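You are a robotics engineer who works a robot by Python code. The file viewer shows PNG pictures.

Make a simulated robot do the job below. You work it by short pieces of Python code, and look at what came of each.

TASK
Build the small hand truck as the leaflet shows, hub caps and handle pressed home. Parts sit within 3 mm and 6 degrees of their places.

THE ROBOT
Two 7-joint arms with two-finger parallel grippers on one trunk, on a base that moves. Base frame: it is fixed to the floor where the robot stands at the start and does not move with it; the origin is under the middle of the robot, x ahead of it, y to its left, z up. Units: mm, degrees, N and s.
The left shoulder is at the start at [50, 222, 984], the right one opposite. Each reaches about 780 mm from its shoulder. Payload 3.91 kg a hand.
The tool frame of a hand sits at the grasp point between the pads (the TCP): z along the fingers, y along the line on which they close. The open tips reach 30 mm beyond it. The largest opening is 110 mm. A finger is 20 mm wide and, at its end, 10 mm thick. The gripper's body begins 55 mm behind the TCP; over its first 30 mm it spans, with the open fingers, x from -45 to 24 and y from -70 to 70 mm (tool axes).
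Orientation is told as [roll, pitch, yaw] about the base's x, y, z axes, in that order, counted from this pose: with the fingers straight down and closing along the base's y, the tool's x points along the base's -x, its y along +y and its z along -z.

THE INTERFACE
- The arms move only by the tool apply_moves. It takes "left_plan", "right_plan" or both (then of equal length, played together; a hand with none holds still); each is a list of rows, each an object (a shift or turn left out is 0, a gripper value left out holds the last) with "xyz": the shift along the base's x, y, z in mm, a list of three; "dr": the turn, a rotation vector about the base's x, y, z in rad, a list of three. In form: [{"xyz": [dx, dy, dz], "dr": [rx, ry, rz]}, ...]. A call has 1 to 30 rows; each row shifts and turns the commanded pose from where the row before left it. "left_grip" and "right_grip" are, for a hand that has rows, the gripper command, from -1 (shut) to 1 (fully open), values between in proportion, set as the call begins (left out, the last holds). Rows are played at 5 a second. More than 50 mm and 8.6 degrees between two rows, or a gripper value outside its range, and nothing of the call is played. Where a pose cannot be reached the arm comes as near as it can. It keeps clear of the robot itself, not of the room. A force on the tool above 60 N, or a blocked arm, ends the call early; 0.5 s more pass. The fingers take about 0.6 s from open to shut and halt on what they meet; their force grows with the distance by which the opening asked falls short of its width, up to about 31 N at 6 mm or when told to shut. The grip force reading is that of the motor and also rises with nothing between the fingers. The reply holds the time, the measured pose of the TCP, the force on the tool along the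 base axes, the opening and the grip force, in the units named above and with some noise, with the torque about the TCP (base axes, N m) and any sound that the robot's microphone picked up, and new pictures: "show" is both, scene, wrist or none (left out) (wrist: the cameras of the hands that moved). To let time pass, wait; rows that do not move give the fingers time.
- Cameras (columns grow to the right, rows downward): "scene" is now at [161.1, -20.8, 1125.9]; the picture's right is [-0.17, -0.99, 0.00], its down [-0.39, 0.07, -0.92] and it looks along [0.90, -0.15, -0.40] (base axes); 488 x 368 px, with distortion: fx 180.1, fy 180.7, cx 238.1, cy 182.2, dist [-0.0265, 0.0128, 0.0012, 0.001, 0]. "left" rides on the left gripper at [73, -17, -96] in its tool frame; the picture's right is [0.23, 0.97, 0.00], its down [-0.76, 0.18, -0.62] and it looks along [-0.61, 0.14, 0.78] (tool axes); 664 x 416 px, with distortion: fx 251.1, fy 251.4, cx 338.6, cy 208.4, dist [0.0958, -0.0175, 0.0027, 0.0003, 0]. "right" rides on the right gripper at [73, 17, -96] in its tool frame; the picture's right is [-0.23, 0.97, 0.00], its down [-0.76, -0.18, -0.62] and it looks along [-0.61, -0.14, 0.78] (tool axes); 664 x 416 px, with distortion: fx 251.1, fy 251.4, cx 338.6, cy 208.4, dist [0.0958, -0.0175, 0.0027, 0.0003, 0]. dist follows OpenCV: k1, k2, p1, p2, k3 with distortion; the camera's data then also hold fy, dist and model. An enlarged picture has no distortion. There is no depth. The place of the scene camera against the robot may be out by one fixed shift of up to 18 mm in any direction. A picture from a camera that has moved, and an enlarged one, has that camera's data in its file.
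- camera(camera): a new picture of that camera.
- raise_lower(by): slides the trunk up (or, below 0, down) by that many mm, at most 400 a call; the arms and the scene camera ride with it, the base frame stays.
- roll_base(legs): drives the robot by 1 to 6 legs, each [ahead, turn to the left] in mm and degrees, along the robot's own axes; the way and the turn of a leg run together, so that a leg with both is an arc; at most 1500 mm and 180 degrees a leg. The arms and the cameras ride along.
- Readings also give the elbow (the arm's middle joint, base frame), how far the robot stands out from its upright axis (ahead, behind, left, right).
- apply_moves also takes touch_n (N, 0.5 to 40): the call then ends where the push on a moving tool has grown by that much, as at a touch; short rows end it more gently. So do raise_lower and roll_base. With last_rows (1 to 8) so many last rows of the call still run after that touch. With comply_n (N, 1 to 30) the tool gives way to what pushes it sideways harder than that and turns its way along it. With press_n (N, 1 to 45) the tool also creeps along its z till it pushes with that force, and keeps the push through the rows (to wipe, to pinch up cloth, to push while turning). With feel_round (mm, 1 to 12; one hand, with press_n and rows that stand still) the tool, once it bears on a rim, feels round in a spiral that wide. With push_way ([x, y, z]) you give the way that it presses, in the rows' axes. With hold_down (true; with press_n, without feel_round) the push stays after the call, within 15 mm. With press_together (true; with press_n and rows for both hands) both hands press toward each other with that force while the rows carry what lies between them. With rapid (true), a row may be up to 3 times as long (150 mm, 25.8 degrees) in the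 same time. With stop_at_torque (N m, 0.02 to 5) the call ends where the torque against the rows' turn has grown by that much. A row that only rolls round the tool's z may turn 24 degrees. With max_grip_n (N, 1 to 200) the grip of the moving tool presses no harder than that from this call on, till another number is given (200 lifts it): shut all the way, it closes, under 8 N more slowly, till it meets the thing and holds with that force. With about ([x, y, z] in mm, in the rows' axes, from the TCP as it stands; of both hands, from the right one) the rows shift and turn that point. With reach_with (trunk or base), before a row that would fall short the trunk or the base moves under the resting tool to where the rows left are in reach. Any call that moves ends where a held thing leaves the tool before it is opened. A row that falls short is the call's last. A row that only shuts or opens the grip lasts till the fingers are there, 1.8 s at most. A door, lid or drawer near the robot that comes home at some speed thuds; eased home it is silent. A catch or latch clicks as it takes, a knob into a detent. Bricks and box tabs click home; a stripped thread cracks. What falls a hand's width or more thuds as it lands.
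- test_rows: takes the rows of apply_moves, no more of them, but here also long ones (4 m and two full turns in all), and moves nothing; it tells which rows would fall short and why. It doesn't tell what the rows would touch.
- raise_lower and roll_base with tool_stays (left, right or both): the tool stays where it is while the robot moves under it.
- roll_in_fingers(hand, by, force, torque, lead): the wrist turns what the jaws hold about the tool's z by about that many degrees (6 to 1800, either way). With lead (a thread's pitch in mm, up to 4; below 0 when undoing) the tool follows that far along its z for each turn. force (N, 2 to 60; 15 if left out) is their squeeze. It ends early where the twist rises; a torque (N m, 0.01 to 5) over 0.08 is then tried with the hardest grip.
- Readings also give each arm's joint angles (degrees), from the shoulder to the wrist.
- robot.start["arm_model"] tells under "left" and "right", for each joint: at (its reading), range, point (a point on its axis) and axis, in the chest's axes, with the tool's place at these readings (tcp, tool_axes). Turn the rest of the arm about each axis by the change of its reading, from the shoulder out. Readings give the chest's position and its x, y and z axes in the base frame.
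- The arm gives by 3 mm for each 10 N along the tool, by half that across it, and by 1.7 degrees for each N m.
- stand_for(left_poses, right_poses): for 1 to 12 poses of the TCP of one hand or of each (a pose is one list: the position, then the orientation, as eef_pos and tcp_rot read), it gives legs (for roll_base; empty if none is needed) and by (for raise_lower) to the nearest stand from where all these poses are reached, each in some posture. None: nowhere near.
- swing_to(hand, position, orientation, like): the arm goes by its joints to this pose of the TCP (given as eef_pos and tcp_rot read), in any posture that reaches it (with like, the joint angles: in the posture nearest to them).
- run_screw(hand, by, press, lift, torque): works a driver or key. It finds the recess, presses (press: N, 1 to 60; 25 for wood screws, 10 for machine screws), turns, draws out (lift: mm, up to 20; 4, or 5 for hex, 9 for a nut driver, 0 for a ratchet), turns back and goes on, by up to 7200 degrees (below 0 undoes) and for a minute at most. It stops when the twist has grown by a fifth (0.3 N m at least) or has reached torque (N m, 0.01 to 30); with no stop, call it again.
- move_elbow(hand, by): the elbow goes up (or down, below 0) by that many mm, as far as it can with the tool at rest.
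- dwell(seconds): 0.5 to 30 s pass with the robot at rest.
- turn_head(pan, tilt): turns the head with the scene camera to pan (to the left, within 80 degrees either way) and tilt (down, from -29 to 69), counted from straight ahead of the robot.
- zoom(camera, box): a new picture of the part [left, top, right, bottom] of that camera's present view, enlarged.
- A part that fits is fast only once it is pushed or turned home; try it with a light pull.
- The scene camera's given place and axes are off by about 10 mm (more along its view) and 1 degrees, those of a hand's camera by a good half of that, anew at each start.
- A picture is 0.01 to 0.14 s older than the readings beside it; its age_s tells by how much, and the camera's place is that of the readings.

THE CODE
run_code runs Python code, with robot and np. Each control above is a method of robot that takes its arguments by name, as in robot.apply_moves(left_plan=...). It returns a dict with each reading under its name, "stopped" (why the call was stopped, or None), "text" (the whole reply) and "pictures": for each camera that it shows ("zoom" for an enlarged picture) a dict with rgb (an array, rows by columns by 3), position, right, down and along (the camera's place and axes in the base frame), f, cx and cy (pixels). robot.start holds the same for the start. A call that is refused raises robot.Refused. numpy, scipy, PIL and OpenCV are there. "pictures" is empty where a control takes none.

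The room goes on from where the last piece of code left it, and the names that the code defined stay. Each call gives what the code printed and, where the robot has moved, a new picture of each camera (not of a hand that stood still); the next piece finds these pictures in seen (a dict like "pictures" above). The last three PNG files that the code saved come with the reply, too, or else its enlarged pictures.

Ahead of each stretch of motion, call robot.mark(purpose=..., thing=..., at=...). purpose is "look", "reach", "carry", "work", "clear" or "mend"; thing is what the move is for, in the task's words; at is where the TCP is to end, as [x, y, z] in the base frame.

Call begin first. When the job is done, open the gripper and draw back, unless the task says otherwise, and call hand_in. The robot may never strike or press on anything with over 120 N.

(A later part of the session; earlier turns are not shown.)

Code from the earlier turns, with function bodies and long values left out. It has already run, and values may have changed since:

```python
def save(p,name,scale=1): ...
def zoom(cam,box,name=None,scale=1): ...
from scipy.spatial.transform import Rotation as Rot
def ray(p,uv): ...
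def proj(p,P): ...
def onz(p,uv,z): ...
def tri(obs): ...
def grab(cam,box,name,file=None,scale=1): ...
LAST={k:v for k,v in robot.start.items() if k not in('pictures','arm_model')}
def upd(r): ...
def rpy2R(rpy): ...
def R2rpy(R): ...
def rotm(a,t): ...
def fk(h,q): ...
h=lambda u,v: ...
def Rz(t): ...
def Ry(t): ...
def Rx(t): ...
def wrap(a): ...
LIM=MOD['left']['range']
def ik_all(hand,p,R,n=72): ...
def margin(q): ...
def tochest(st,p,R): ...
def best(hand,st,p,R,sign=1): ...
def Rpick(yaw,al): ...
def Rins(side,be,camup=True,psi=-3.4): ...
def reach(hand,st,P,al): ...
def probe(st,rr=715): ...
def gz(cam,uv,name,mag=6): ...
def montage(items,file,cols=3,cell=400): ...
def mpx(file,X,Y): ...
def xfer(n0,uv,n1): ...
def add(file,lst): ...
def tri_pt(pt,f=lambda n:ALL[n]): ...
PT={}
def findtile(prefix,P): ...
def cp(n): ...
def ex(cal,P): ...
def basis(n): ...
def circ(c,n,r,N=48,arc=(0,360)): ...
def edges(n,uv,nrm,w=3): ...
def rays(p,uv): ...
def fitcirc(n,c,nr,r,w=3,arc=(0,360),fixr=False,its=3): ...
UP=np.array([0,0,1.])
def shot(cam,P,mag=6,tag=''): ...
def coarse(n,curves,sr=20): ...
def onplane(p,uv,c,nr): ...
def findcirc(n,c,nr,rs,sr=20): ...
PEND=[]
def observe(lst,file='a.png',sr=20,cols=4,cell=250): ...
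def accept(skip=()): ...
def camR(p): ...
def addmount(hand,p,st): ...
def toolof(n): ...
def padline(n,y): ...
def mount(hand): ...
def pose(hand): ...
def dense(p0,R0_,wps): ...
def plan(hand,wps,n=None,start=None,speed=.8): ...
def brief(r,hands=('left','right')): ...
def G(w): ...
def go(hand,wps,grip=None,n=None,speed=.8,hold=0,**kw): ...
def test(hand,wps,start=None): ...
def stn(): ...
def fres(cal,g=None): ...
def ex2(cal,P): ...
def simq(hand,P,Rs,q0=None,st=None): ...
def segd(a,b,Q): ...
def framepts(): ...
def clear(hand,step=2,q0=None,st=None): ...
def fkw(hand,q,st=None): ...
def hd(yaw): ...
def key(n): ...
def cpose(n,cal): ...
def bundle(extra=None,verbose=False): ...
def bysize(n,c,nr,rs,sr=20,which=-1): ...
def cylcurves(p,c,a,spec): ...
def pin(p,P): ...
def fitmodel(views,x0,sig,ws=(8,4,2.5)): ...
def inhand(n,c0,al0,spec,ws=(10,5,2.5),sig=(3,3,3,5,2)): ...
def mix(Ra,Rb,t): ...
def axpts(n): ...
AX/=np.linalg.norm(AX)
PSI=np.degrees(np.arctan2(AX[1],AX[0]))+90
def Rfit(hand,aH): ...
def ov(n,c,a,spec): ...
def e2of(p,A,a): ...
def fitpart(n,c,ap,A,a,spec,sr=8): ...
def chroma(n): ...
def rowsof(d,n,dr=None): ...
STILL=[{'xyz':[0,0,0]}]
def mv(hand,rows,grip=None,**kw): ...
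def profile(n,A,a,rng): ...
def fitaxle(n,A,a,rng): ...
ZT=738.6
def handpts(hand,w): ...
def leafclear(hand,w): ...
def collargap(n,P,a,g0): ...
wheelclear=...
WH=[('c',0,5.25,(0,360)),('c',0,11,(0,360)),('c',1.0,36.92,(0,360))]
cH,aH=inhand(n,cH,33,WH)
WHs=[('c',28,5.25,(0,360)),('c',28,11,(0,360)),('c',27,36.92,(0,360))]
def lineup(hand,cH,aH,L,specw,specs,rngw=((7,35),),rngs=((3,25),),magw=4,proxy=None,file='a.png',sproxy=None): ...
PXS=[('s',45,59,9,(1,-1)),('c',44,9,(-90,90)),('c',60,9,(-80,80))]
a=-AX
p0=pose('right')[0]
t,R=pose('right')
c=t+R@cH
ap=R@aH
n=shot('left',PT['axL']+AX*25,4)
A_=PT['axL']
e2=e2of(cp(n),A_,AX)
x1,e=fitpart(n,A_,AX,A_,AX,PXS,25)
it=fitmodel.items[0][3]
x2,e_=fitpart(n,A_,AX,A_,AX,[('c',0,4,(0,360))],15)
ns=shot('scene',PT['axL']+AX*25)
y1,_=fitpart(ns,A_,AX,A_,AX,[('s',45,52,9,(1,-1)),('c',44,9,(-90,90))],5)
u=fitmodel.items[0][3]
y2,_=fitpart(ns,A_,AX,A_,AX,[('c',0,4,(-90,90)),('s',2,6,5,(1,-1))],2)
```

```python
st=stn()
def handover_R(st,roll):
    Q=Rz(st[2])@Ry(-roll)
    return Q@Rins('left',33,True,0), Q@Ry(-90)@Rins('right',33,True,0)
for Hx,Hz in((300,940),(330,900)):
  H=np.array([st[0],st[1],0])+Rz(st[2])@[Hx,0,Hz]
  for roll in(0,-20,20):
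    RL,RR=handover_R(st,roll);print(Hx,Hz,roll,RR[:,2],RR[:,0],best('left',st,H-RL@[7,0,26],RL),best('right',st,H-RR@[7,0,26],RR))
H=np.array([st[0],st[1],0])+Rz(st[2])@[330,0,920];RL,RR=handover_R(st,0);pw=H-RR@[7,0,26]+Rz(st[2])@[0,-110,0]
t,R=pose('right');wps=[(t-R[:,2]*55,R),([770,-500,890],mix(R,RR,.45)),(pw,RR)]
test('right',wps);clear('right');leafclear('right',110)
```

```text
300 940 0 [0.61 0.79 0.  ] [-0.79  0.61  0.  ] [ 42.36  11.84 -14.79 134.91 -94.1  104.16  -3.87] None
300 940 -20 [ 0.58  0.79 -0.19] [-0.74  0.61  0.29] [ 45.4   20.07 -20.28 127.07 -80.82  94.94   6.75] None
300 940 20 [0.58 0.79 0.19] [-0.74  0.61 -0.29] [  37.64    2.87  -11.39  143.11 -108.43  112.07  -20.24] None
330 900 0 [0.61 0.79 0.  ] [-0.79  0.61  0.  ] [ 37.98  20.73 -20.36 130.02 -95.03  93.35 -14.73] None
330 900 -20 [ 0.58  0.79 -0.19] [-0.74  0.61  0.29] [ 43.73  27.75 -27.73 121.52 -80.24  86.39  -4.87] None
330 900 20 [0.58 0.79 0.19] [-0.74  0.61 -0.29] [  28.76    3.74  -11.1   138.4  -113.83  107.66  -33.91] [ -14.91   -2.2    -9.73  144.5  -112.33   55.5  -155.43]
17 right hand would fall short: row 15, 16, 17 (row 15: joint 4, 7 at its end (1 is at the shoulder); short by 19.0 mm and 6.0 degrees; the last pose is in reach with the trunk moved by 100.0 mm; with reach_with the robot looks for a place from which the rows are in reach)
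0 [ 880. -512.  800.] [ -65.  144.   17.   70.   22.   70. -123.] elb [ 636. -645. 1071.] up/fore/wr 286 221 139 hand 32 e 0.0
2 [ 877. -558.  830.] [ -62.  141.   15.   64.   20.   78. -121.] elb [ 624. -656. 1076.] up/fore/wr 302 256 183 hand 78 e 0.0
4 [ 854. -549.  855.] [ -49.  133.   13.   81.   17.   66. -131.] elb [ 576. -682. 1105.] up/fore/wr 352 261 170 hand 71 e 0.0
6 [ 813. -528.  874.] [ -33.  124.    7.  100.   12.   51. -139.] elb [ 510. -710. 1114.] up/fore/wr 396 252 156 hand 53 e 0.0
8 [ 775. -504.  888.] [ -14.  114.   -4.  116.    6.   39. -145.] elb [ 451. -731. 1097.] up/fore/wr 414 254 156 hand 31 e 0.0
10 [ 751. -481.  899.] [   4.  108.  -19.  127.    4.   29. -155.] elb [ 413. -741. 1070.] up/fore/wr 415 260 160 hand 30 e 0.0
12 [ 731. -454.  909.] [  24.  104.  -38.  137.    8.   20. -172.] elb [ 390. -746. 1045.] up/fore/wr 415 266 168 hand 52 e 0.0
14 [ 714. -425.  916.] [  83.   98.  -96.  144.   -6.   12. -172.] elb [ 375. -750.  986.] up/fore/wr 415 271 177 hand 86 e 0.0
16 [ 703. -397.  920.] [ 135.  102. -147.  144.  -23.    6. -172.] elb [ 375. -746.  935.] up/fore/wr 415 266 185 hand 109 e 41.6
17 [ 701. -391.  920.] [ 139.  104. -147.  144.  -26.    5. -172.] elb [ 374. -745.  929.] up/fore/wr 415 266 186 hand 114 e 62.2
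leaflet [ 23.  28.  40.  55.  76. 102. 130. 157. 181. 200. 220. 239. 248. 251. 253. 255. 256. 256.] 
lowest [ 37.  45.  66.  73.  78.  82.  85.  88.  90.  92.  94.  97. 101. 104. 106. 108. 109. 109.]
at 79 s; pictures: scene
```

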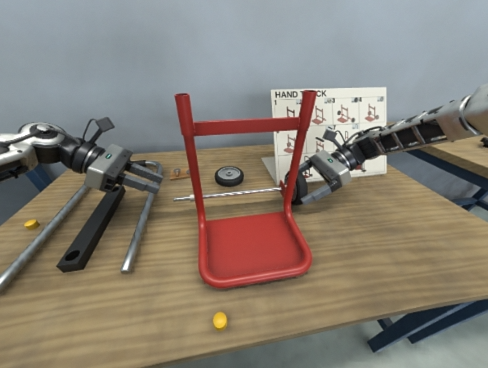

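```python
def iknum(hand,st,p,R,q0,its=25):
    pc,Rc=tochest(st,p,R);q=np.array(q0,float);mid=np.array(q0,float)
    for it in range(its):
        t,Rt,J,Ax=fk(hand,q);e=np.r_[(pc-t)/200,Rot.from_matrix(Rc@Rt.T).as_rotvec()]
        if np.linalg.norm(e)<2e-3: break
        Jm=np.vstack([np.cross(Ax,t-J).T/200,Ax.T]);e*=min(1,.6/np.linalg.norm(e));q=np.clip(q+np.degrees(Jm.T@np.linalg.solve(Jm@Jm.T+1e-2*np.eye(6),e)),LIM[:,0],LIM[:,1])
    return q,np.linalg.norm(e)
def ang(A,B): return np.degrees(Rot.from_matrix(A@B.T).magnitude())
RiR=Rins('right',33,True,PSI);RwL=Rpick(26,33)   # left hand as it picks the flat washer, after the base has turned back
out=[];cW=np.array([7,0,26.])
for Hx,Hy,Hz in((330,0,900),(330,-60,900),(330,60,900)):
  H=np.array([st[0],st[1],0])+Rz(st[2])@[Hx,Hy,Hz]
  for sg in(1,-1):
    for roll in(-90,-45,0,45,90):
      for yaw in(-30,0,30):
        for til in(-30,0,30):
            Q=Rz(st[2]+yaw)@Rx(til)@Ry(roll);RL=Q@Rins('left',33,True,0);RR=Q@Ry(90*sg)@Rins('right',33,True,0)
            if ang(RR,RiR)>70 or ang(RL,RwL)>115: continue
            qL,eL=iknum('left',st,H-RL@cW,RL,[60,50,-70,120,-70,75,-70]);qR,eR=iknum('right',st,H-RR@cW,RR,[-10,105,0,120,-10,75,-100])
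            if max(eL,eR)<.01: out.append((min(margin(qL),margin(qR)),Hx,Hy,Hz,sg,roll,yaw,til,round(ang(RL,RwL)),round(ang(RR,RiR)),qL.round(),qR.round()))
for o in sorted(out,key=lambda o:-o[0])[:18]: print(round(o[0]),*o[1:])
```

```text
8 330 -60 900 1 -45 -30 0 91 54 [ 61.  39. -59. 123. -78.  48. -75.] [-32. 125.  22. 136.  24.  24. -65.]
8 330 0 900 1 -45 -30 0 91 54 [ 58.  50. -54. 125. -66.  51. -86.] [-48. 131.  41. 136.  34.  12. -69.]
4 330 60 900 1 -45 -30 0 91 54 [ 54.  62. -49. 125. -53.  54. -99.] [-62. 139.  59. 133.  43.  -0. -75.]
1 330 -60 900 1 -45 0 0 91 45 [  65.   40.  -67.  143. -136.   52.   -9.] [-47. 137.  33. 112.  13.  59. -65.]
0 330 0 900 1 -45 -30 30 62 55 [ 79.  42. -60. 128. -84.  72. -67.] [ -66.  132.   35.  133.   75.   42. -141.]
0 330 -60 900 1 -90 30 30 60 42 [  91.    7.  -88.  143. -151.  111.   -7.] [ -66.  137.   41.  103.   20.   73. -125.]
0 330 -60 900 1 -45 -30 30 62 55 [ 82.  29. -65. 123. -91.  71. -60.] [ -66.  114.   36.  132.   46.   39. -117.]
0 330 -60 900 1 -45 0 30 62 54 [  92.   25.  -73.  133. -110.   77.  -13.] [-66. 135.  36. 108.  31.  71. -97.]
at 79 s; pictures: none, as the robot has not moved
```

```python
def bestf(hand,st,p,R,cond=lambda q:True):
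    qs=[q for q in ik_all(hand,*tochest(st,p,R),n=24) if q[5]>0 and cond(q)]
    return max(qs,key=lambda q:margin(q)+.01*np.minimum(q-LIM[:,0],LIM[:,1]-q).clip(0,50).sum()) if qs else None
for al in(25,33):
  for yaw in(40,70,90,110,130):
    Rg_=Rpick(yaw,al);print('capR',al,yaw,bestf('right',st,PT['capR']-Rg_@[2,0,22],Rg_,lambda q:q[1]>60))
for Hx,Hy,Hz in((340,-30,850),(340,-80,880)):
  H=np.array([st[0],st[1],0])+Rz(st[2])@[Hx,Hy,Hz]
  for roll,yaw in((-45,-15),(-45,-25),(-70,-25),(-90,-25),(-20,-25),(0,-25)):
    Q=Rz(st[2]+yaw)@Ry(roll);RL=Q@Rins('left',33,True,0);RR=Q@Ry(90)@Rins('right',33,True,0)
    print(Hx,Hy,Hz,roll,yaw,RL[:,2],RR[:,2],bestf('left',st,H-RL@cW,RL,lambda q:q[0]>20),bestf('right',st,H-RR@cW,RR,lambda q:q[1]>60))
  for roll,yaw in((45,15),(45,25),(70,25),(90,25),(20,25),(0,25)):
    Q=Rz(st[2]+yaw)@Ry(roll);RL=Q@Rins('left',33,True,0);RR=Q@Ry(-90)@Rins('right',33,True,0)
    print(' -',Hx,Hy,Hz,roll,yaw,RL[:,2],RR[:,2],bestf('left',st,H-RL@cW,RL,lambda q:q[0]>20),bestf('right',st,H-RR@cW,RR,lambda q:q[1]>60))
```

```text
capR 25 40 None
capR 25 70 None
capR 25 90 None
capR 25 110 None
capR 25 130 None
capR 33 40 None
capR 33 70 None
capR 33 90 None
capR 33 110 None
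capR 33 130 None
340 -30 850 -45 -15 [ 0.08 -0.92 -0.39] [-0.08  0.92 -0.39] [  27.93   31.77  -33.41  132.52 -106.36   62.49  -66.5 ] [ 80.55  60.24 -90.46 121.   -37.68  41.17 -20.47]
340 -30 850 -45 -25 [-0.08 -0.92 -0.39] [ 0.08  0.92 -0.39] [ 42.29  40.75 -47.05 125.01 -86.32  52.72 -79.24] [ 51.32  60.82 -58.54 128.87 -65.27  41.35   5.56]
340 -30 850 -70 -25 [ 0.03 -0.98 -0.19] [ 0.25  0.82 -0.51] [  21.33   33.41  -32.08  128.14  -93.04   50.63 -107.45] [ 53.44  60.81 -57.32 137.79 -93.21  43.55  13.8 ]
340 -30 850 -90 -25 [ 0.06 -1.    0.  ] [ 0.41  0.73 -0.54] [ 63.11  54.31 -89.8  126.12  17.6   11.56 136.22] None
340 -30 850 -20 -25 [-0.25 -0.82 -0.51] [-0.03  0.98 -0.19] [ 64.63  42.24 -66.01 116.63 -68.49  54.96 -64.67] [ 73.4   62.65 -90.91 121.23 -20.24  35.99 -18.08]
340 -30 850 0 -25 [-0.41 -0.73 -0.54] [-0.06  1.   -0.  ] [ 82.43  39.55 -85.   107.55 -47.91  56.65 -61.65] [ 67.35  60.78 -90.67 116.69  -4.26  41.53 -19.88]
 - 340 -30 850 45 15 [-0.23 -0.89 -0.39] [ 0.23  0.89 -0.39] [ 44.76  39.12 -47.94 120.   -75.47  58.5    9.39] [ 48.03  62.41 -56.46 133.65 -80.42  35.14 -78.16]
 - 340 -30 850 45 25 [-0.07 -0.92 -0.39] [ 0.07  0.92 -0.39] [ 40.9   41.45 -46.68 127.89 -88.82  52.09  23.52] [  79.96   63.03  -90.59  125.96  -45.98   31.46 -109.99]
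 - 340 -30 850 70 25 [-0.19 -0.96 -0.19] [-0.12  0.85 -0.51] [ 26.27  31.86 -33.03 120.79 -77.67  60.01  26.  ] [ -57.88  133.86   44.45  118.26   -3.92   36.37 -120.03]
 - 340 -30 850 90 25 [-0.22 -0.98 -0.  ] [-0.29  0.79 -0.54] [ 22.27  31.54 -33.64 116.38 -64.95  56.    28.29] [-62.13 138.36  49.85 109.76  -8.9   49.98 -97.23]
 - 340 -30 850 20 25 [ 0.12 -0.85 -0.51] [ 0.19  0.96 -0.19] [  43.98   39.43  -48.09  135.81 -110.62   59.79   24.12] [  41.21   62.63  -56.52  128.61  -53.65   28.58 -134.01]
 - 340 -30 850 0 25 [ 0.29 -0.79 -0.54] [0.22 0.98 0.  ] [  60.6    43.59  -66.72  141.88 -128.94   56.76   31.38] [ 63.43  65.93 -90.16 126.46   9.54  22.6  144.7 ]
340 -80 880 -45 -15 [ 0.08 -0.92 -0.39] [-0.08  0.92 -0.39] [  48.42   31.77  -52.21  130.36 -111.94   52.94  -49.3 ] [ 58.17  65.95 -58.18 120.72 -43.42  57.14 -12.97]
340 -80 880 -45 -25 [-0.08 -0.92 -0.39] [ 0.08  0.92 -0.39] [ 50.45  31.14 -51.53 123.08 -94.4   53.75 -67.19] [ 49.72  70.24 -50.51 128.49 -51.08  47.54  -3.14]
340 -80 880 -70 -25 [ 0.03 -0.98 -0.19] [ 0.25  0.82 -0.51] [  41.43   34.63  -51.86  127.5  -101.72   38.01  -89.35] [ 49.64  71.46 -45.75 137.44 -74.06  46.04   0.42]
340 -80 880 -90 -25 [ 0.06 -1.    0.  ] [ 0.41  0.73 -0.54] [  34.73   35.6   -52.64  126.47  -94.27   25.27 -120.07] None
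340 -80 880 -20 -25 [-0.25 -0.82 -0.51] [-0.03  0.98 -0.19] [ 69.51  32.37 -66.27 113.67 -73.41  54.95 -54.8 ] [ 46.73  68.17 -54.02 121.37 -32.18  50.32  -3.42]
340 -80 880 0 -25 [-0.41 -0.73 -0.54] [-0.06  1.   -0.  ] [ 84.49  30.42 -81.91 104.02 -50.76  55.89 -53.34] [ 42.37  66.33 -55.54 117.53 -19.29  52.2   -1.42]
 - 340 -80 880 45 15 [-0.23 -0.89 -0.39] [ 0.23  0.89 -0.39] [ 52.01  29.89 -51.6  118.07 -82.08  57.8   20.  ] [ 24.77  60.67 -21.13 133.33 -72.28  52.95 -83.55]
 - 340 -80 880 45 25 [-0.07 -0.92 -0.39] [ 0.07  0.92 -0.39] [ 49.61  31.58 -51.65 125.91 -97.2   53.5   36.09] [  53.18   68.79  -53.66  125.6   -49.81   48.7  -104.77]
 - 340 -80 880 70 25 [-0.19 -0.96 -0.19] [-0.12  0.85 -0.51] [ 44.39  33.14 -51.64 120.19 -77.65  44.94  34.53] [ 66.43  61.98 -61.81 117.97 -49.29  63.67 -80.16]
 - 340 -80 880 90 25 [-0.22 -0.98 -0.  ] [-0.29  0.79 -0.54] [ 39.56  33.28 -52.32 116.71 -61.56  39.66  32.01] [ -51.15  133.3    40.84  109.9    -5.22   58.65 -100.98]
 - 340 -80 880 20 25 [ 0.12 -0.85 -0.51] [ 0.19  0.96 -0.19] [  83.29   38.33  -83.12  132.31 -114.03   39.43   49.12] [  17.77   60.43  -21.14  128.76  -56.24   46.52 -127.79]
 - 340 -80 880 0 25 [ 0.29 -0.79 -0.54] [0.22 0.98 0.  ] [  68.05   30.16  -68.05  137.2  -130.01   64.5    38.93] [ 71.73  76.22 -93.38 127.37   7.12  31.63 152.67]
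at 79 s; pictures: none, as the robot has not moved
```

```python
for dz,hdg in((0,-4.6),(100,-4.6),(160,-4.6),(0,-20),(0,-35)):
  s_=(st[0],st[1],hdg,st[3]+dz)
  for yaw in(60,86,110):
    Rg_=Rpick(yaw,28);print('capR',dz,hdg,yaw,bestf('right',s_,PT['capR']-Rg_@[2,0,22],Rg_))
s_=(st[0],st[1],-38,st[3])
for Hx,Hy,Hz in((400,-40,900),(430,-40,900)):
  H=np.array([st[0],st[1],0])+Rz(s_[2])@[Hx,Hy,Hz]
  for roll,yaw in((-90,0),(-90,-10),(-90,-20),(-75,-15)):
    Q=Rz(s_[2]+yaw)@Ry(roll);RL=Q@Rins('left',33,True,0);RR=Q@Ry(90)@Rins('right',33,True,0)
    print(H,roll,yaw,'lwrist',(H-RL[:,2]*215).round(),bestf('left',s_,H-RL@cW,RL,lambda q:q[0]>20),bestf('right',s_,H-RR@cW,RR,lambda q:q[1]>90))
```

```text
capR 0 -4.6 60 None
capR 0 -4.6 86 [  90.37   31.76 -101.49  139.11 -108.08   55.86 -159.17]
capR 0 -4.6 110 [ 117.93   20.43 -126.2   130.94  -70.28   27.88  154.59]
capR 100 -4.6 60 [  68.6    27.69 -109.54  136.31 -147.1    67.18 -125.37]
capR 100 -4.6 86 [  86.31   26.03 -121.52  131.29 -129.93   42.6  -151.07]
capR 100 -4.6 110 [  43.85   30.66  -75.06  123.8  -114.49   77.29  148.99]
capR 160 -4.6 60 [  58.87   28.52 -111.62  127.92 -156.11   62.11 -129.21]
capR 160 -4.6 86 [  76.04   25.4  -123.61  123.33 -138.4    40.42 -152.98]
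capR 160 -4.6 110 [  36.22   30.21  -76.1   116.32 -120.62   72.39  141.51]
capR 0 -20 60 [  84.89   14.57  -96.8   134.18 -118.4    66.76 -135.55]
capR 0 -20 86 [ 133.78   -5.29 -132.21  127.31  -40.44    5.33  150.91]
capR 0 -20 110 [  98.38   13.07 -106.09  118.32  -73.65   49.23  146.28]
capR 0 -35 60 [  94.2     1.51 -101.81  124.34 -108.84   53.82 -145.68]
capR 0 -35 86 [ 117.69   -6.04 -117.62  116.22  -62.12   25.26  159.15]
capR 0 -35 110 [ 80.68   0.33 -90.92 106.32 -80.89  70.22 137.96]
[ 681.68 -507.99  900.  ] -90 0 lwrist [ 700. -294.  900.] [  22.48   28.9   -38.47  134.34 -144.58   35.99  -81.25] [-48.69 133.94  43.61 114.36  -4.9   34.42 -82.3 ]
[ 681.68 -507.99  900.  ] -90 -10 lwrist [ 737. -300.  900.] [  25.02   30.36  -35.26  128.36 -115.18   34.49 -104.26] [-44.76 131.75  41.34 121.98 -10.36  22.17 -71.14]
[ 681.68 -507.99  900.  ] -90 -20 lwrist [ 773. -313.  900.] [  28.85   30.39  -34.2   120.96  -90.03   39.03 -124.78] [-42.11 130.5   40.7  129.04 -36.1   10.85 -39.24]
[ 681.68 -507.99  900.  ] -75 -15 lwrist [ 758. -309.  930.] [  31.85   30.15  -34.18  125.48 -106.1    46.19  -94.06] [-46.39 132.24  41.52 119.2   -4.03  27.13 -62.75]
[ 705.32 -526.45  900.  ] -90 0 lwrist [ 724. -312.  900.] [  26.02   27.86  -37.87  128.27 -138.51   34.27  -85.8 ] [-52.64 136.5   46.16 106.89  -4.51  38.09 -83.08]
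[ 705.32 -526.45  900.  ] -90 -10 lwrist [ 761. -319.  900.] [  28.83   29.09  -35.49  121.91 -108.95   34.14 -109.79] [-48.83 134.04  44.01 114.88  -8.95  25.61 -73.04]
[ 705.32 -526.45  900.  ] -90 -20 lwrist [ 796. -332.  900.] [  32.82   28.9   -34.95  114.1   -85.01   39.91 -129.72] [-46.09 132.53  43.23 122.22 -27.27  13.72 -48.76]
[ 705.32 -526.45  900.  ] -75 -15 lwrist [ 781. -328.  930.] [  35.35   28.83  -34.73  118.72 -101.5    45.99  -99.  ] [-50.45 134.63  44.24 111.96  -3.57  30.69 -63.53]
at 79 s; pictures: none, as the robot has not moved
```

```python
t,R=pose('right');pL=t-R[:,2]*80+[-6,0,0]
robot.mark(purpose='clear',thing='right wheel',at=[float(x) for x in pL])
r=mv('right',STILL*2+plan('right',[(t-R[:,2]*40,R),(pL,R)]),grip=110)
tL,RLw=pose('left')
for hdg in(-28,-38):
  s_=(st[0],st[1],hdg,st[3]);q_=np.array(LAST['left_joint angles'])
  for hh in np.linspace(st[2],hdg,8): q_=simq('left',[tL],[RLw],q_,(st[0],st[1],hh,st[3]))[0][0]
  print('after turn',hdg,q_)
  for YW in(-20,-45):
    Rg=Rpick(YW,33);pg=PT['hubB']-10*hd(YW);pg[2]=ZT+35;ppre=pg-hd(YW)*4+[0,0,36]
    wps=[([1010,-170,870],mix(RLw,Rg,.5)),(ppre+[6,12,25],mix(RLw,Rg,.95)),(ppre,Rg),(pg,Rg)]
    plan('left',wps);print('yaw',YW);clear('left',5,q_,s_)
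```

```text
t 80.6 stopped None ["right joints allow a turn about the tool's z of: [300.0, -60.0]"] base [393.4, -229.3, -4.6] chest z 984.4
  right [ 870.32 -577.81  844.71] [ -0.26  56.96 -93.83] F [0.0, 0.4, -0.3] T [0.0, 0.0, 0.04] w 110.1 gf 0.1 q [-60.9, 137.2, 18.0, 62.7, 15.1, 81.1, -118.6] elb [610.0, -670.8, 1074.6]
after turn -28 [ 77.32  92.38 -82.9  101.33 -36.5   59.76 -75.52]
yaw -20
0 [ 916. -112.  852.] [ 77.  92. -83. 101. -37.  60. -76.] elb [686. 202. 985.] up/fore/wr 355 282 193 hand 86 e 0.0
5 [ 972. -128.  866.] [ 84.  77. -78.  87. -55.  75. -87.] elb [748. 156. 979.] up/fore/wr 341 261 196 hand 111 e 0.0
10 [1009. -167.  870.] [  90.   65.  -79.   82.  -74.   80. -103.] elb [790. 105. 987.] up/fore/wr 311 208 181 hand 84 e 0.0
15 [1022. -241.  861.] [  93.   53.  -84.   85.  -94.   77. -113.] elb [818.  49. 995.] up/fore/wr 269 122 128 hand 45 e 0.0
20 [1021. -324.  814.] [  91.   40.  -93.   88. -117.   70. -118.] elb [835. -15. 987.] up/fore/wr 211 50 80 hand 42 e 0.0
22 [1024. -327.  774.] [  87.   39.  -95.   86. -121.   66. -116.] elb [835. -20. 970.] up/fore/wr 206 50 99 hand 46 e 0.0
yaw -45
0 [ 916. -112.  852.] [ 77.  92. -83. 101. -37.  60. -76.] elb [686. 202. 985.] up/fore/wr 355 282 193 hand 86 e 0.0
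5 [ 964. -125.  865.] [ 82.  79. -79.  87. -49.  73. -92.] elb [740. 163. 978.] up/fore/wr 345 272 199 hand 110 e 0.0
10 [1002. -157.  870.] [  87.   68.  -78.   79.  -63.   79. -114.] elb [781. 117. 981.] up/fore/wr 320 239 193 hand 100 e 0.0
15 [1019. -205.  867.] [  89.   59.  -79.   81.  -78.   77. -132.] elb [804.  81. 986.] up/fore/wr 295 183 170 hand 64 e 0.0
20 [1029. -282.  848.] [  90.   50.  -83.   83.  -94.   68. -146.] elb [824.  34. 985.] up/fore/wr 256 115 127 hand 41 e 0.0
25 [1027. -323.  774.] [  83.   45.  -89.   85. -110.   56. -151.] elb [829.  10. 957.] up/fore/wr 235 81 104 hand 43 e 0.0
after turn -38 [ 76.29 109.76 -85.91 106.05 -31.35  59.62 -81.31]
yaw -20
0 [ 916. -112.  852.] [ 76. 110. -86. 106. -31.  60. -81.] elb [ 681.  189. 1005.] up/fore/wr 318 282 193 hand 86 e 0.0
5 [ 972. -128.  866.] [ 78.  95. -75.  94. -51.  73. -89.] elb [745. 153. 991.] up/fore/wr 312 261 196 hand 111 e 0.0
10 [1009. -167.  870.] [  82.   82.  -70.   91.  -74.   81. -101.] elb [794. 108. 983.] up/fore/wr 292 208 181 hand 84 e 0.0
15 [1022. -241.  861.] [  84.   69.  -73.   95.  -97.   81. -110.] elb [831.  53. 978.] up/fore/wr 257 124 128 hand 45 e 0.0
20 [1021. -324.  814.] [  82.   57.  -82.   99. -122.   76. -116.] elb [855.  -9. 963.] up/fore/wr 209 55 80 hand 42 e 0.0
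22 [1024. -327.  774.] [  78.   56.  -84.   97. -127.   71. -115.] elb [854. -12. 949.] up/fore/wr 206 56 99 hand 46 e 0.0
yaw -45
0 [ 916. -112.  852.] [ 76. 110. -86. 106. -31.  60. -81.] elb [ 681.  189. 1005.] up/fore/wr 318 282 193 hand 86 e 0.0
5 [ 964. -125.  865.] [ 79.  97. -78.  94. -45.  72. -95.] elb [737. 159. 992.] up/fore/wr 314 272 199 hand 110 e 0.0
10 [1002. -157.  870.] [  82.   85.  -74.   88.  -62.   78. -113.] elb [783. 120. 984.] up/fore/wr 298 239 193 hand 100 e 0.0
15 [1019. -205.  867.] [  84.   77.  -73.   90.  -78.   77. -130.] elb [811.  87. 981.] up/fore/wr 279 184 170 hand 64 e 0.0
20 [1029. -282.  848.] [  84.   67.  -77.   94.  -96.   71. -143.] elb [837.  40. 975.] up/fore/wr 248 118 127 hand 41 e 0.0
25 [1027. -323.  774.] [  77.   62.  -83.   96. -113.   58. -148.] elb [845.  17. 952.] up/fore/wr 230 85 104 hand 43 e 0.0
at 81 s; pictures: scene, right
```

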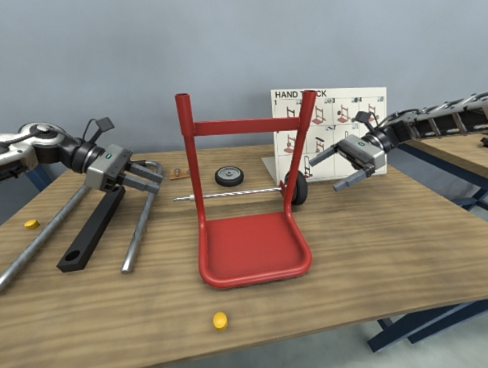

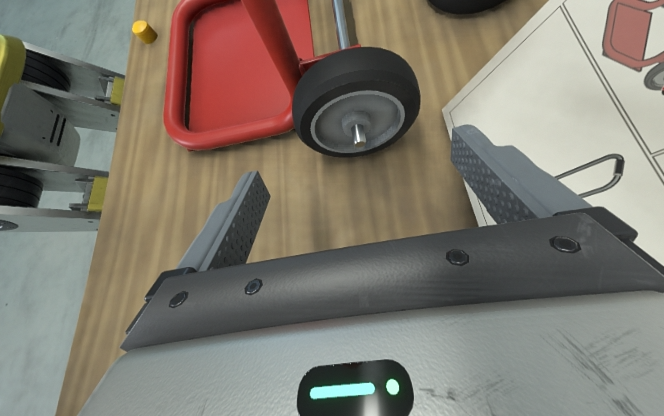

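```python
YW=-50;AL=25;Rg=Rpick(YW,AL)
def grasp_pose(c,zt,yaw,al,clr=3.0,past=2.8):
    a_=np.radians(al);p=np.array(c,float)-(30.4*np.sin(a_)-11.2*np.cos(a_)+past)*hd(yaw);p[2]=zt+clr+11.2*np.sin(a_)+30.4*np.cos(a_);return p
pg=grasp_pose(PT['hubB'],ZT,YW,AL,4,3.5);ppre=pg-hd(YW)*3+[0,0,36]
robot.mark(purpose='reach',thing='left wheel',at=[float(x) for x in pg])
r=upd(robot.roll_base(legs=[[0,-31]],tool_stays='left'));brief(r)
r=upd(robot.turn_head(pan=30,tilt=36));print(r['head pan, tilt'])
tL,RLw=pose('left')
wps=[([1015,-170,872],mix(RLw,Rg,.5)),(ppre+[5,14,25],mix(RLw,Rg,.95)),(ppre,Rg)]
test('left',wps+[(pg,Rg)]);clear('left',2);leafclear('left',110)
```

```text
t 86.0 stopped None [] base [389.9, -228.3, -35.9] chest z 983.9
  left [ 916.31 -113.09  851.92] [-0.32 56.11 85.32] F [0.3, -0.3, 0.3] T [-0.04, 0.01, 0.0] w 32.0 gf 0.0 q [76.5, 105.9, -84.5, 105.4, -33.1, 59.8, -79.0] elb [683.5, 191.3, 1000.2]
  right [ 620.43 -774.63  844.93] [  -0.31   56.99 -124.82] F [-0.4, 0.9, -0.1] T [0.04, 0.0, 0.03] w 110.1 gf 0.1 q [-60.9, 136.9, 18.5, 62.8, 14.5, 81.1, -118.3] elb [349.1, -721.4, 1073.2]
[30.0, 36.1]
25 every row is in reach
0 [ 917. -113.  852.] [ 76. 106. -85. 105. -33.  60. -80.] elb [ 684.  192. 1000.] up/fore/wr 325 281 192 hand 86 e 0.0
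2 [ 935. -115.  858.] [ 78. 101. -82. 100. -37.  65. -85.] elb [705. 182. 995.] up/fore/wr 325 281 197 hand 94 e 0.0
4 [ 957. -121.  864.] [ 79.  95. -79.  93. -42.  72. -92.] elb [733. 165. 988.] up/fore/wr 322 279 201 hand 106 e 0.0
6 [ 978. -131.  868.] [  81.   89.  -77.   87.  -48.   78. -100.] elb [759. 145. 984.] up/fore/wr 315 274 204 hand 119 e 0.0
8 [ 995. -143.  871.] [  83.   83.  -76.   82.  -54.   82. -109.] elb [780. 125. 982.] up/fore/wr 305 263 205 hand 120 e 0.0
10 [1008. -157.  872.] [  84.   78.  -75.   79.  -60.   85. -117.] elb [796. 106. 981.] up/fore/wr 295 248 202 hand 111 e 0.0
12 [1016. -171.  872.] [  86.   74.  -75.   79.  -66.   86. -126.] elb [807.  91. 982.] up/fore/wr 286 230 197 hand 97 e 0.0
14 [1021. -192.  871.] [  87.   71.  -75.   80.  -72.   85. -133.] elb [817.  76. 983.] up/fore/wr 276 208 187 hand 82 e 0.0
16 [1026. -219.  866.] [  87.   67.  -76.   81.  -77.   84. -140.] elb [827.  58. 983.] up/fore/wr 264 182 178 hand 70 e 0.0
18 [1029. -250.  859.] [  88.   63.  -77.   82.  -84.   81. -146.] elb [836.  38. 982.] up/fore/wr 249 156 170 hand 63 e 0.0
20 [1032. -281.  849.] [  88.   59.  -78.   83.  -90.   78. -153.] elb [844.  19. 981.] up/fore/wr 234 131 152 hand 56 e 0.0
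22 [1033. -309.  836.] [  87.   56.  -80.   85.  -96.   74. -159.] elb [849.   3. 977.] up/fore/wr 221 109 139 hand 56 e 0.0
24 [1028. -325.  788.] [  82.   54.  -83.   86. -103.   66. -160.] elb [850.  -4. 961.] up/fore/wr 215 95 130 hand 54 e 0.0
25 [1030. -325.  775.] [  81.   54.  -84.   86. -103.   65. -161.] elb [850.  -5. 956.] up/fore/wr 214 96 131 hand 56 e 0.0
leaflet [  29.   25.   16.    8.    1.   -5.   -9.  -11.  -13.  -12.  -11.   -7.   -2.   -9.  -17.  -26.  -35.  -44.  -52.  -60.  -68.  -74.  -80.  -88. -103. -110.] 
lowest [88. 88. 87. 85. 84. 82. 81. 79. 78. 76. 76. 75. 75. 75. 75. 75. 74. 72. 70. 68. 66. 63. 60. 44. 17.  4.]
at 87 s; pictures: scene, right
```

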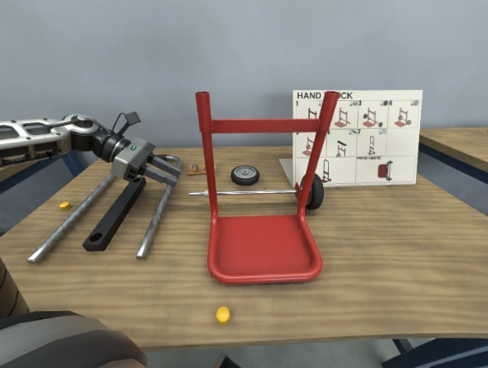

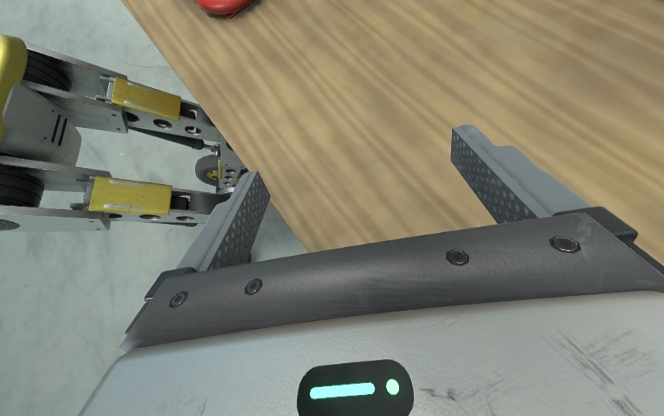

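```python
r=go('left',wps,grip=110,hold=1)
n=shot('left',PT['hubB']);c,ds,e=bysize(n,PT['hubB'],UP,(5.25,11.0),40);print(c,c-PT['hubB'],ds,e)
montage([(n,(332,208),150,bysize.E)],'a.png',1,400)
pg=grasp_pose(c,c[2]-28,YW,AL,4,3.5);plan('left',[(pg,Rg)]);clear('left',5)
```

```text
t 92.9 stopped None ["left joints allow a turn about the tool's z of: [10.0, -340.0]"] base [389.9, -228.3, -35.9] chest z 985.1
  left [1026.27 -324.98  812.58] [  0.1  -25.06 -50.02] F [-0.1, 0.4, 0.4] T [0.02, 0.0, 0.02] w 109.5 gf 0.0 q [83.3, 54.5, -80.5, 87.5, -102.4, 70.1, -160.5] elb [851.1, -2.8, 965.8]
  err [-1.42 -2.    1.7 ] [ 0.01 -0.11  0.03]
[1033.89 -330.52  766.5 ] [ 0.29 -0.49  0.19] [np.float64(10.5), np.float64(22.0)] 0.02368902706568754
0 [1026. -325.  813.] [  83.   54.  -80.   87. -102.   70. -160.] elb [850.  -4. 966.] up/fore/wr 215 94 125 hand 52 e 0.0
3 [1030. -326.  775.] [  80.   54.  -82.   86. -104.   65. -161.] elb [849.  -6. 953.] up/fore/wr 214 96 132 hand 56 e 0.0
at 93 s; pictures: scene, left, a.png
```

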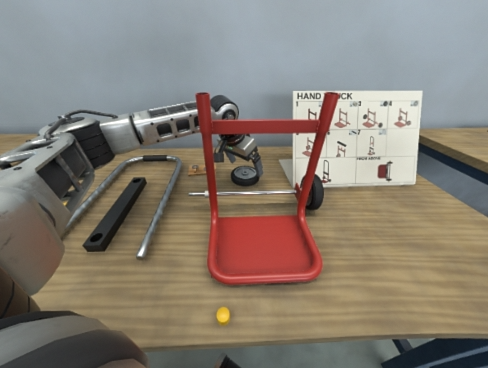

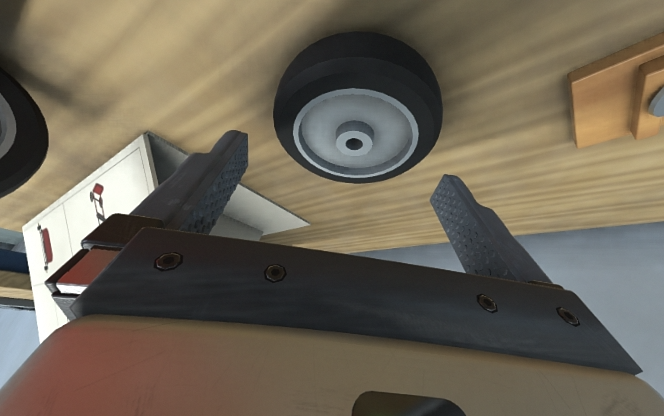

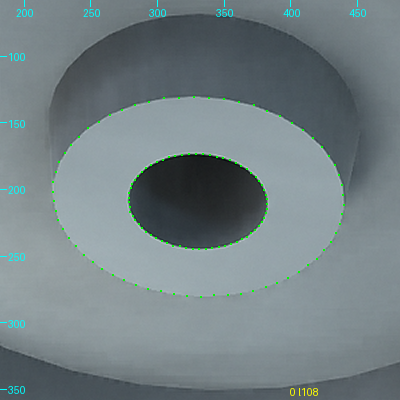

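```python
r=go('left',[(pg+[-1,0,22],Rg),(pg,Rg)],n=4)
n=shot('left',c);c,ds,e=bysize(n,c,UP,(5.25,11.0),40);t,R=pose('left');dv=t-grasp_pose(c,c[2]-28,YW,AL,4,3.5);print(c,ds,e,R.T@(c-t),dv)
if np.linalg.norm(dv)<3:
    r=mv('left',STILL,grip=0,max_grip_n=28)
    t,R=pose('left');n=shot('left',c,3);cH,aH=inhand(n,R.T@(c-t)*[1,0,1],AL,WH,ws=(5,3,2));montage(fitmodel.items,'a.png',1,500)
    Ri=Rfit('left',aH);pi_=PT['axL']-AX*10-Ri@(cH+28*aH)+[0,0,5]
    wps=[(t+[0,6,50],mix(R,Ri,.04)),([1010,-170,855],mix(R,Ri,.5)),(pi_-AX*14+[30,0,32],mix(R,Ri,.9)),(pi_-AX*6+[2,0,7],Ri),(pi_,Ri)]
    test('left',wps);clear('left',3);leafclear('left',100);wheelclear(cH,aH,PT['axL'],AX)
```

```text
t 93.9 stopped None ["left joints allow a turn about the tool's z of: [10.0, -340.0]"] base [389.9, -228.3, -35.9] chest z 985.1
  left [1031.22 -325.7   773.53] [  0.03 -24.99 -49.87] F [1.1, 0.4, 0.5] T [0.0, 0.01, -0.01] w 109.5 gf 0.1 q [79.4, 53.4, -81.6, 85.0, -104.3, 65.4, -161.1] elb [849.5, -9.9, 954.8]
  err [ 1.31  0.07 -1.26] [ 0.03 -0.01  0.15]
[1033.26 -328.89  764.81] [np.float64(10.49), np.float64(22.0)] 0.021473399484005284 [ 0.28 -0.5   9.49] [ 1.94 -1.55  0.43]
t 94.9 stopped None ["left joints allow a turn about the tool's z of: [10.0, -340.0]"] base [389.9, -228.3, -35.9] chest z 985.1
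  left [1031.11 -325.74  773.56] [  0.01 -25.   -49.87] F [-0.2, 0.4, -0.5] T [-0.03, 0.02, -0.01] w 98.3 gf 30.8 q [79.4, 53.4, -81.6, 85.0, -104.2, 65.4, -161.1] elb [849.5, -9.9, 954.8]
in hand [ 0.02 -0.23  8.73 25.02 -0.22] 0.1888354570486041
25 every row is in reach
0 [1031. -326.  774.] [  79.   54.  -82.   85. -104.   65. -161.] elb [849.  -7. 952.] up/fore/wr 213 96 133 hand 57 e 0.0
3 [1031. -311.  831.] [  84.   55.  -78.   83.  -94.   75. -156.] elb [849.  -1. 971.] up/fore/wr 217 113 146 hand 58 e 0.0
6 [1027. -270.  845.] [  84.   60.  -75.   80.  -84.   80. -148.] elb [841.  25. 973.] up/fore/wr 239 149 169 hand 62 e 0.0
9 [1020. -218.  853.] [  82.   68.  -72.   79.  -73.   83. -140.] elb [825.  61. 973.] up/fore/wr 266 194 180 hand 74 e 0.0
12 [1011. -174.  855.] [  79.   75.  -71.   78.  -62.   84. -131.] elb [806.  92. 973.] up/fore/wr 287 237 197 hand 99 e 0.0
15 [ 997. -143.  853.] [  75.   82.  -72.   79.  -50.   82. -122.] elb [783. 120. 975.] up/fore/wr 303 270 210 hand 126 e 0.0
18 [ 972. -115.  846.] [  70.   91.  -75.   84.  -38.   76. -113.] elb [750. 151. 985.] up/fore/wr 317 298 219 hand 128 e 0.0
21 [ 943. -101.  835.] [  66.   99.  -80.   92.  -25.   67. -107.] elb [ 716.  175. 1000.] up/fore/wr 324 310 218 hand 115 e 0.0
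24 [ 910. -107.  809.] [  64.  105.  -89.  102.  -13.   55. -105.] elb [ 691.  188. 1011.] up/fore/wr 325 298 201 hand 90 e 0.0
25 [ 906. -114.  800.] [  64.  104.  -90.  103.  -12.   53. -106.] elb [ 694.  186. 1009.] up/fore/wr 325 291 193 hand 83 e 0.0
leaflet [-109.  -99.  -82.  -77.  -71.  -64.  -57.  -49.  -41.  -33.  -28.  -22.  -15.  -13.  -17.  -20.  -20.  -20.  -19.  -16.  -12.   -7.   -1.    5.    9.    7.] 
lowest [ 3. 21. 49. 52. 54. 55. 56. 58. 59. 59. 59. 58. 58. 58. 58. 59. 59. 59. 59. 59. 60. 60. 60. 55. 48. 40.]
wheel low [-1. 17. 47. 51. 53. 55. 56. 56. 57. 57. 56. 56. 56. 55. 54. 53. 52. 50. 48. 46. 43. 40. 36. 28. 18.  9.] 
to axle/posts [119. 115. 110. 105.  99.  93.  88.  85.  84.  82.  79.  75.  72.  68.  65.  61.  57.  54.  50.  46.  42.  37.  31.  26.  17.  12.]
at 95 s; pictures: scene, left, a.png
```

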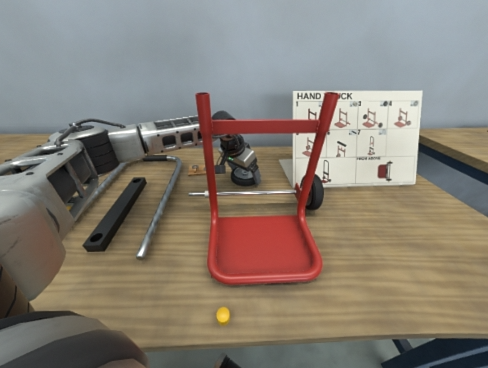

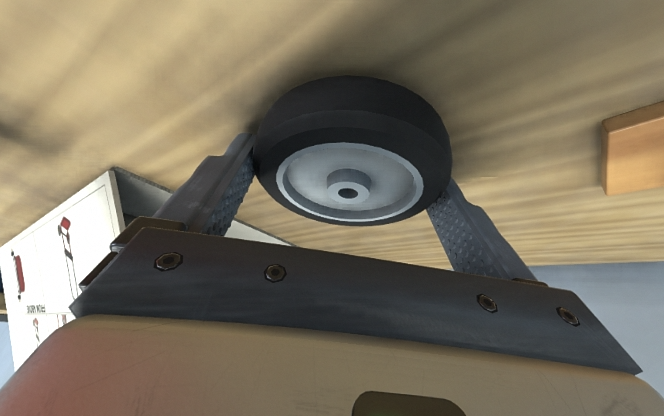

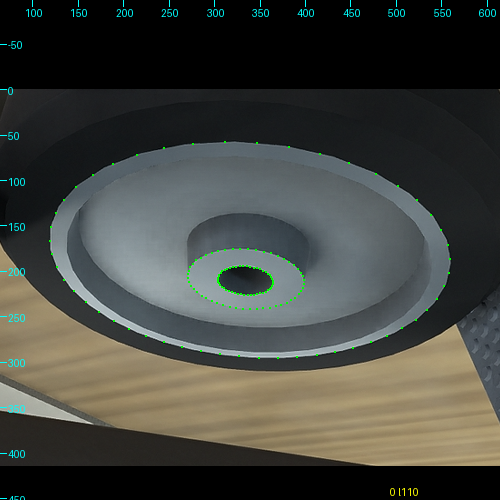

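```python
robot.mark(purpose='carry',thing='left wheel',at=[float(x) for x in pi_+AX*53-[0,0,4]])
r=go('left',wps,hold=1)
t,R=pose('left');n=shot('left',t+R@cH,3);cH,aH=inhand(n,cH,AL,WH,ws=(5,3,2))
PXS=[('s',46,58,9,(1,-1)),('c',58.9,9,(-85,85))]
off,gap=lineup('left',cH,aH,28,WH,WHs,magw=2,proxy=PXS,rngs=((14,38),))
```

```text
t 100.3 stopped None ["left joints allow a turn about the tool's z of: [80.0, -330.0]"] base [389.9, -228.3, -35.9] chest z 983.8
  left [ 906.   -113.08  800.77] [-0.35 64.94 85.78] F [-0.3, 0.5, -1.2] T [0.03, 0.0, 0.04] w 98.3 gf 31.1 q [65.5, 104.9, -91.2, 103.4, -12.8, 53.4, -104.6] elb [690.7, 185.5, 1004.6]
  err [-0.04  1.17  0.71] [ 0.03 -0.15  0.02]
in hand [ 0.01 -0.22  8.75 24.99 -0.22] 0.18155115614326417
l112 axle [-1.12  4.15] 0.19 part [-0.05  0.03] 0.17
s113 axle [0.25 0.   4.95] 6.15 part [ 2.39 -1.75] 0.17
offset fwd,up [-1.49  4.04] by readings [-0.1   5.66] gap 12.9 tilt fwd,up [-0.08 -0.07]
at 100 s; pictures: scene, left, a.png
```

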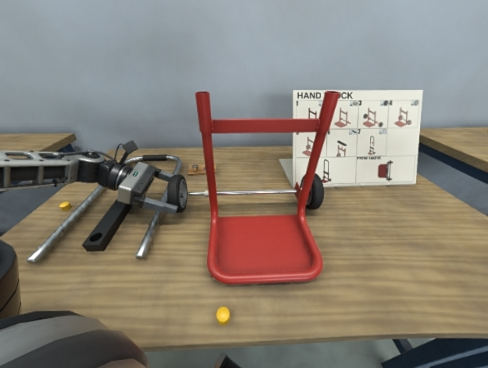

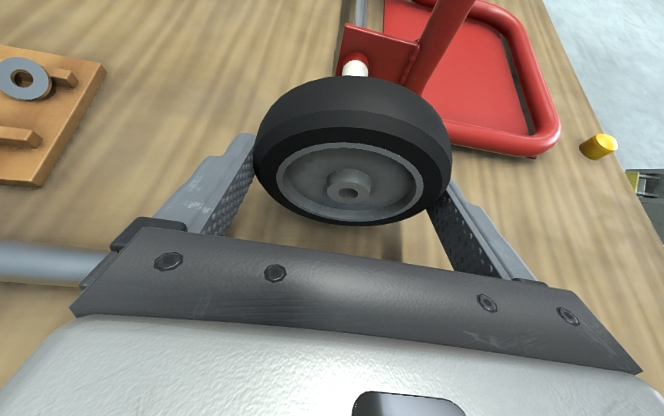

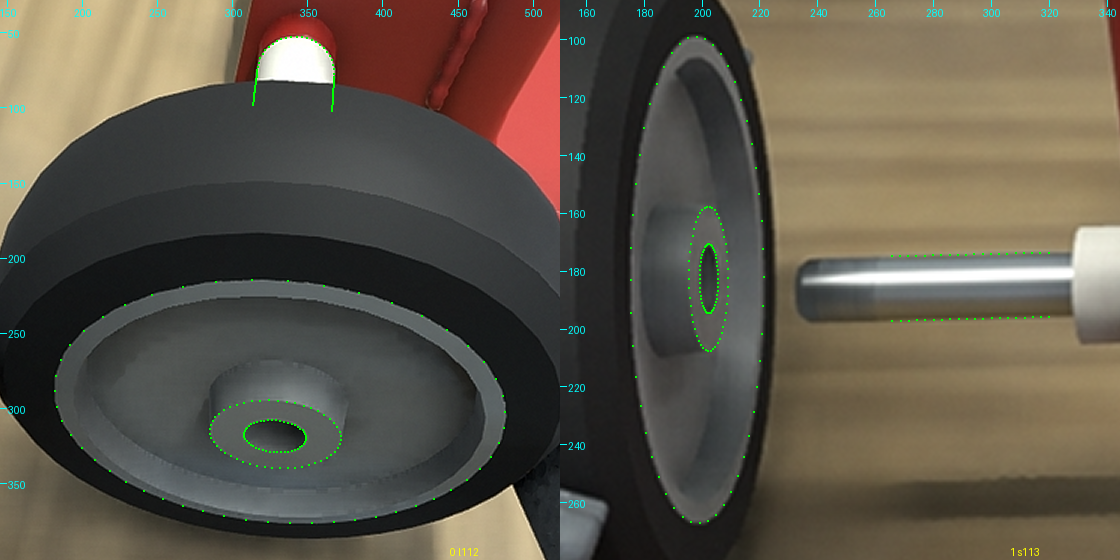

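```python
a=AX
r=mv('left',rowsof(-off+a*(gap-3),2)+STILL)
PXS=[('c',58.9,9,(-65,65))]
off,gap=lineup('left',cH,aH,28,WH,WHs,magw=2,proxy=PXS,rngs=((14,38),))
```

```text
t 101.4 stopped None ["left joints allow a turn about the tool's z of: [70.0, -330.0]"] base [389.9, -228.3, -35.9] chest z 983.8
  left [ 906.62 -122.89  797.04] [-0.37 64.91 85.65] F [1.1, 0.1, -1.5] T [0.08, 0.03, 0.01] w 98.3 gf 30.6 q [65.2, 103.6, -91.2, 103.9, -12.9, 51.6, -104.3] elb [698.9, 186.9, 1004.3]
l114 axle [-1.18  4.55] 0.04 part [-0.06  0.04] 0.19
s115 axle [0.3  0.   4.95] 5.77 part [ 2.85 -1.24] 0.2
offset fwd,up [-0.41 -0.11] by readings [1.14 1.91] gap 2.7 tilt fwd,up [-0.18 -0.1 ]
at 101 s; pictures: scene, left, a.png
```

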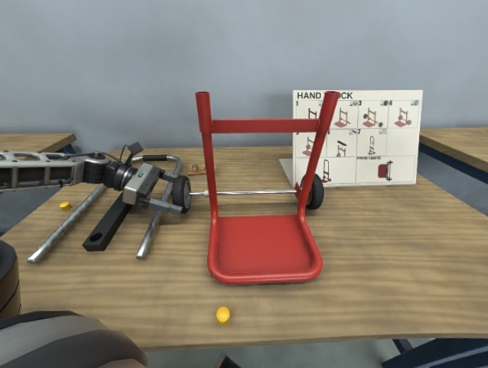

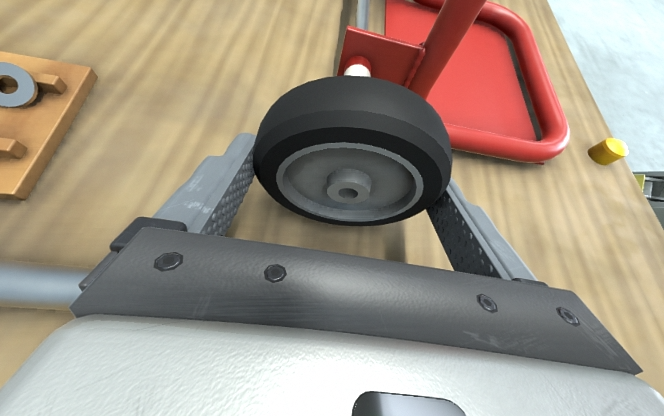

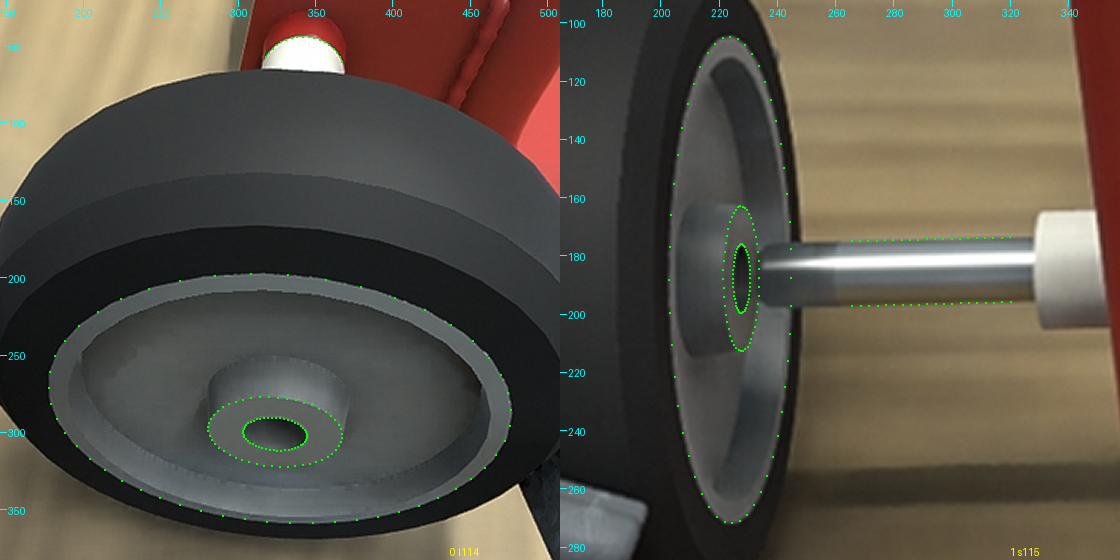

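```python
p0=pose('left')[0]
r=mv('left',rowsof(-off*.7+a*2,1)+rowsof(a*5,2)+rowsof(a*35.5,7)+rowsof(a*3.8,2),comply_n=2,touch_n=8)
t,R=pose('left');print('depth',(t-p0)@a-gap)
n=shot('left',t+R@(cH-aH*8),6);c=t+R@cH;ap=R@aH
montage([(n,(332,208),200,ov(n,c,ap,[('c',0,5,(-90,90)),('c',-14.8,4,(0,360)),('c',0,11,(0,360))]))],'a.png',1,600)
observe([('scene','postL'),('scene','postR')],'b.png');PEND.clear()
```

```text
t 104.1 stopped None ["left joints allow a turn about the tool's z of: [80.0, -330.0]"] base [389.9, -228.3, -35.9] chest z 983.8
  left [ 903.23 -168.89  797.23] [-0.52 64.82 85.71] F [-0.3, 0.8, -2.3] T [0.05, 0.0, 0.02] w 98.3 gf 30.9 q [64.5, 99.3, -88.6, 107.9, -15.8, 43.9, -99.2] elb [715.6, 176.1, 996.0]
depth 43.47524929870941
0 s117postL [0.17 0.15 0.  ] [np.float64(19.33)] 0.06
1 s118postR [0.04 0.13 0.  ] [np.float64(19.7)] 0.1
at 104 s; pictures: scene, left, a.png, b.png
```

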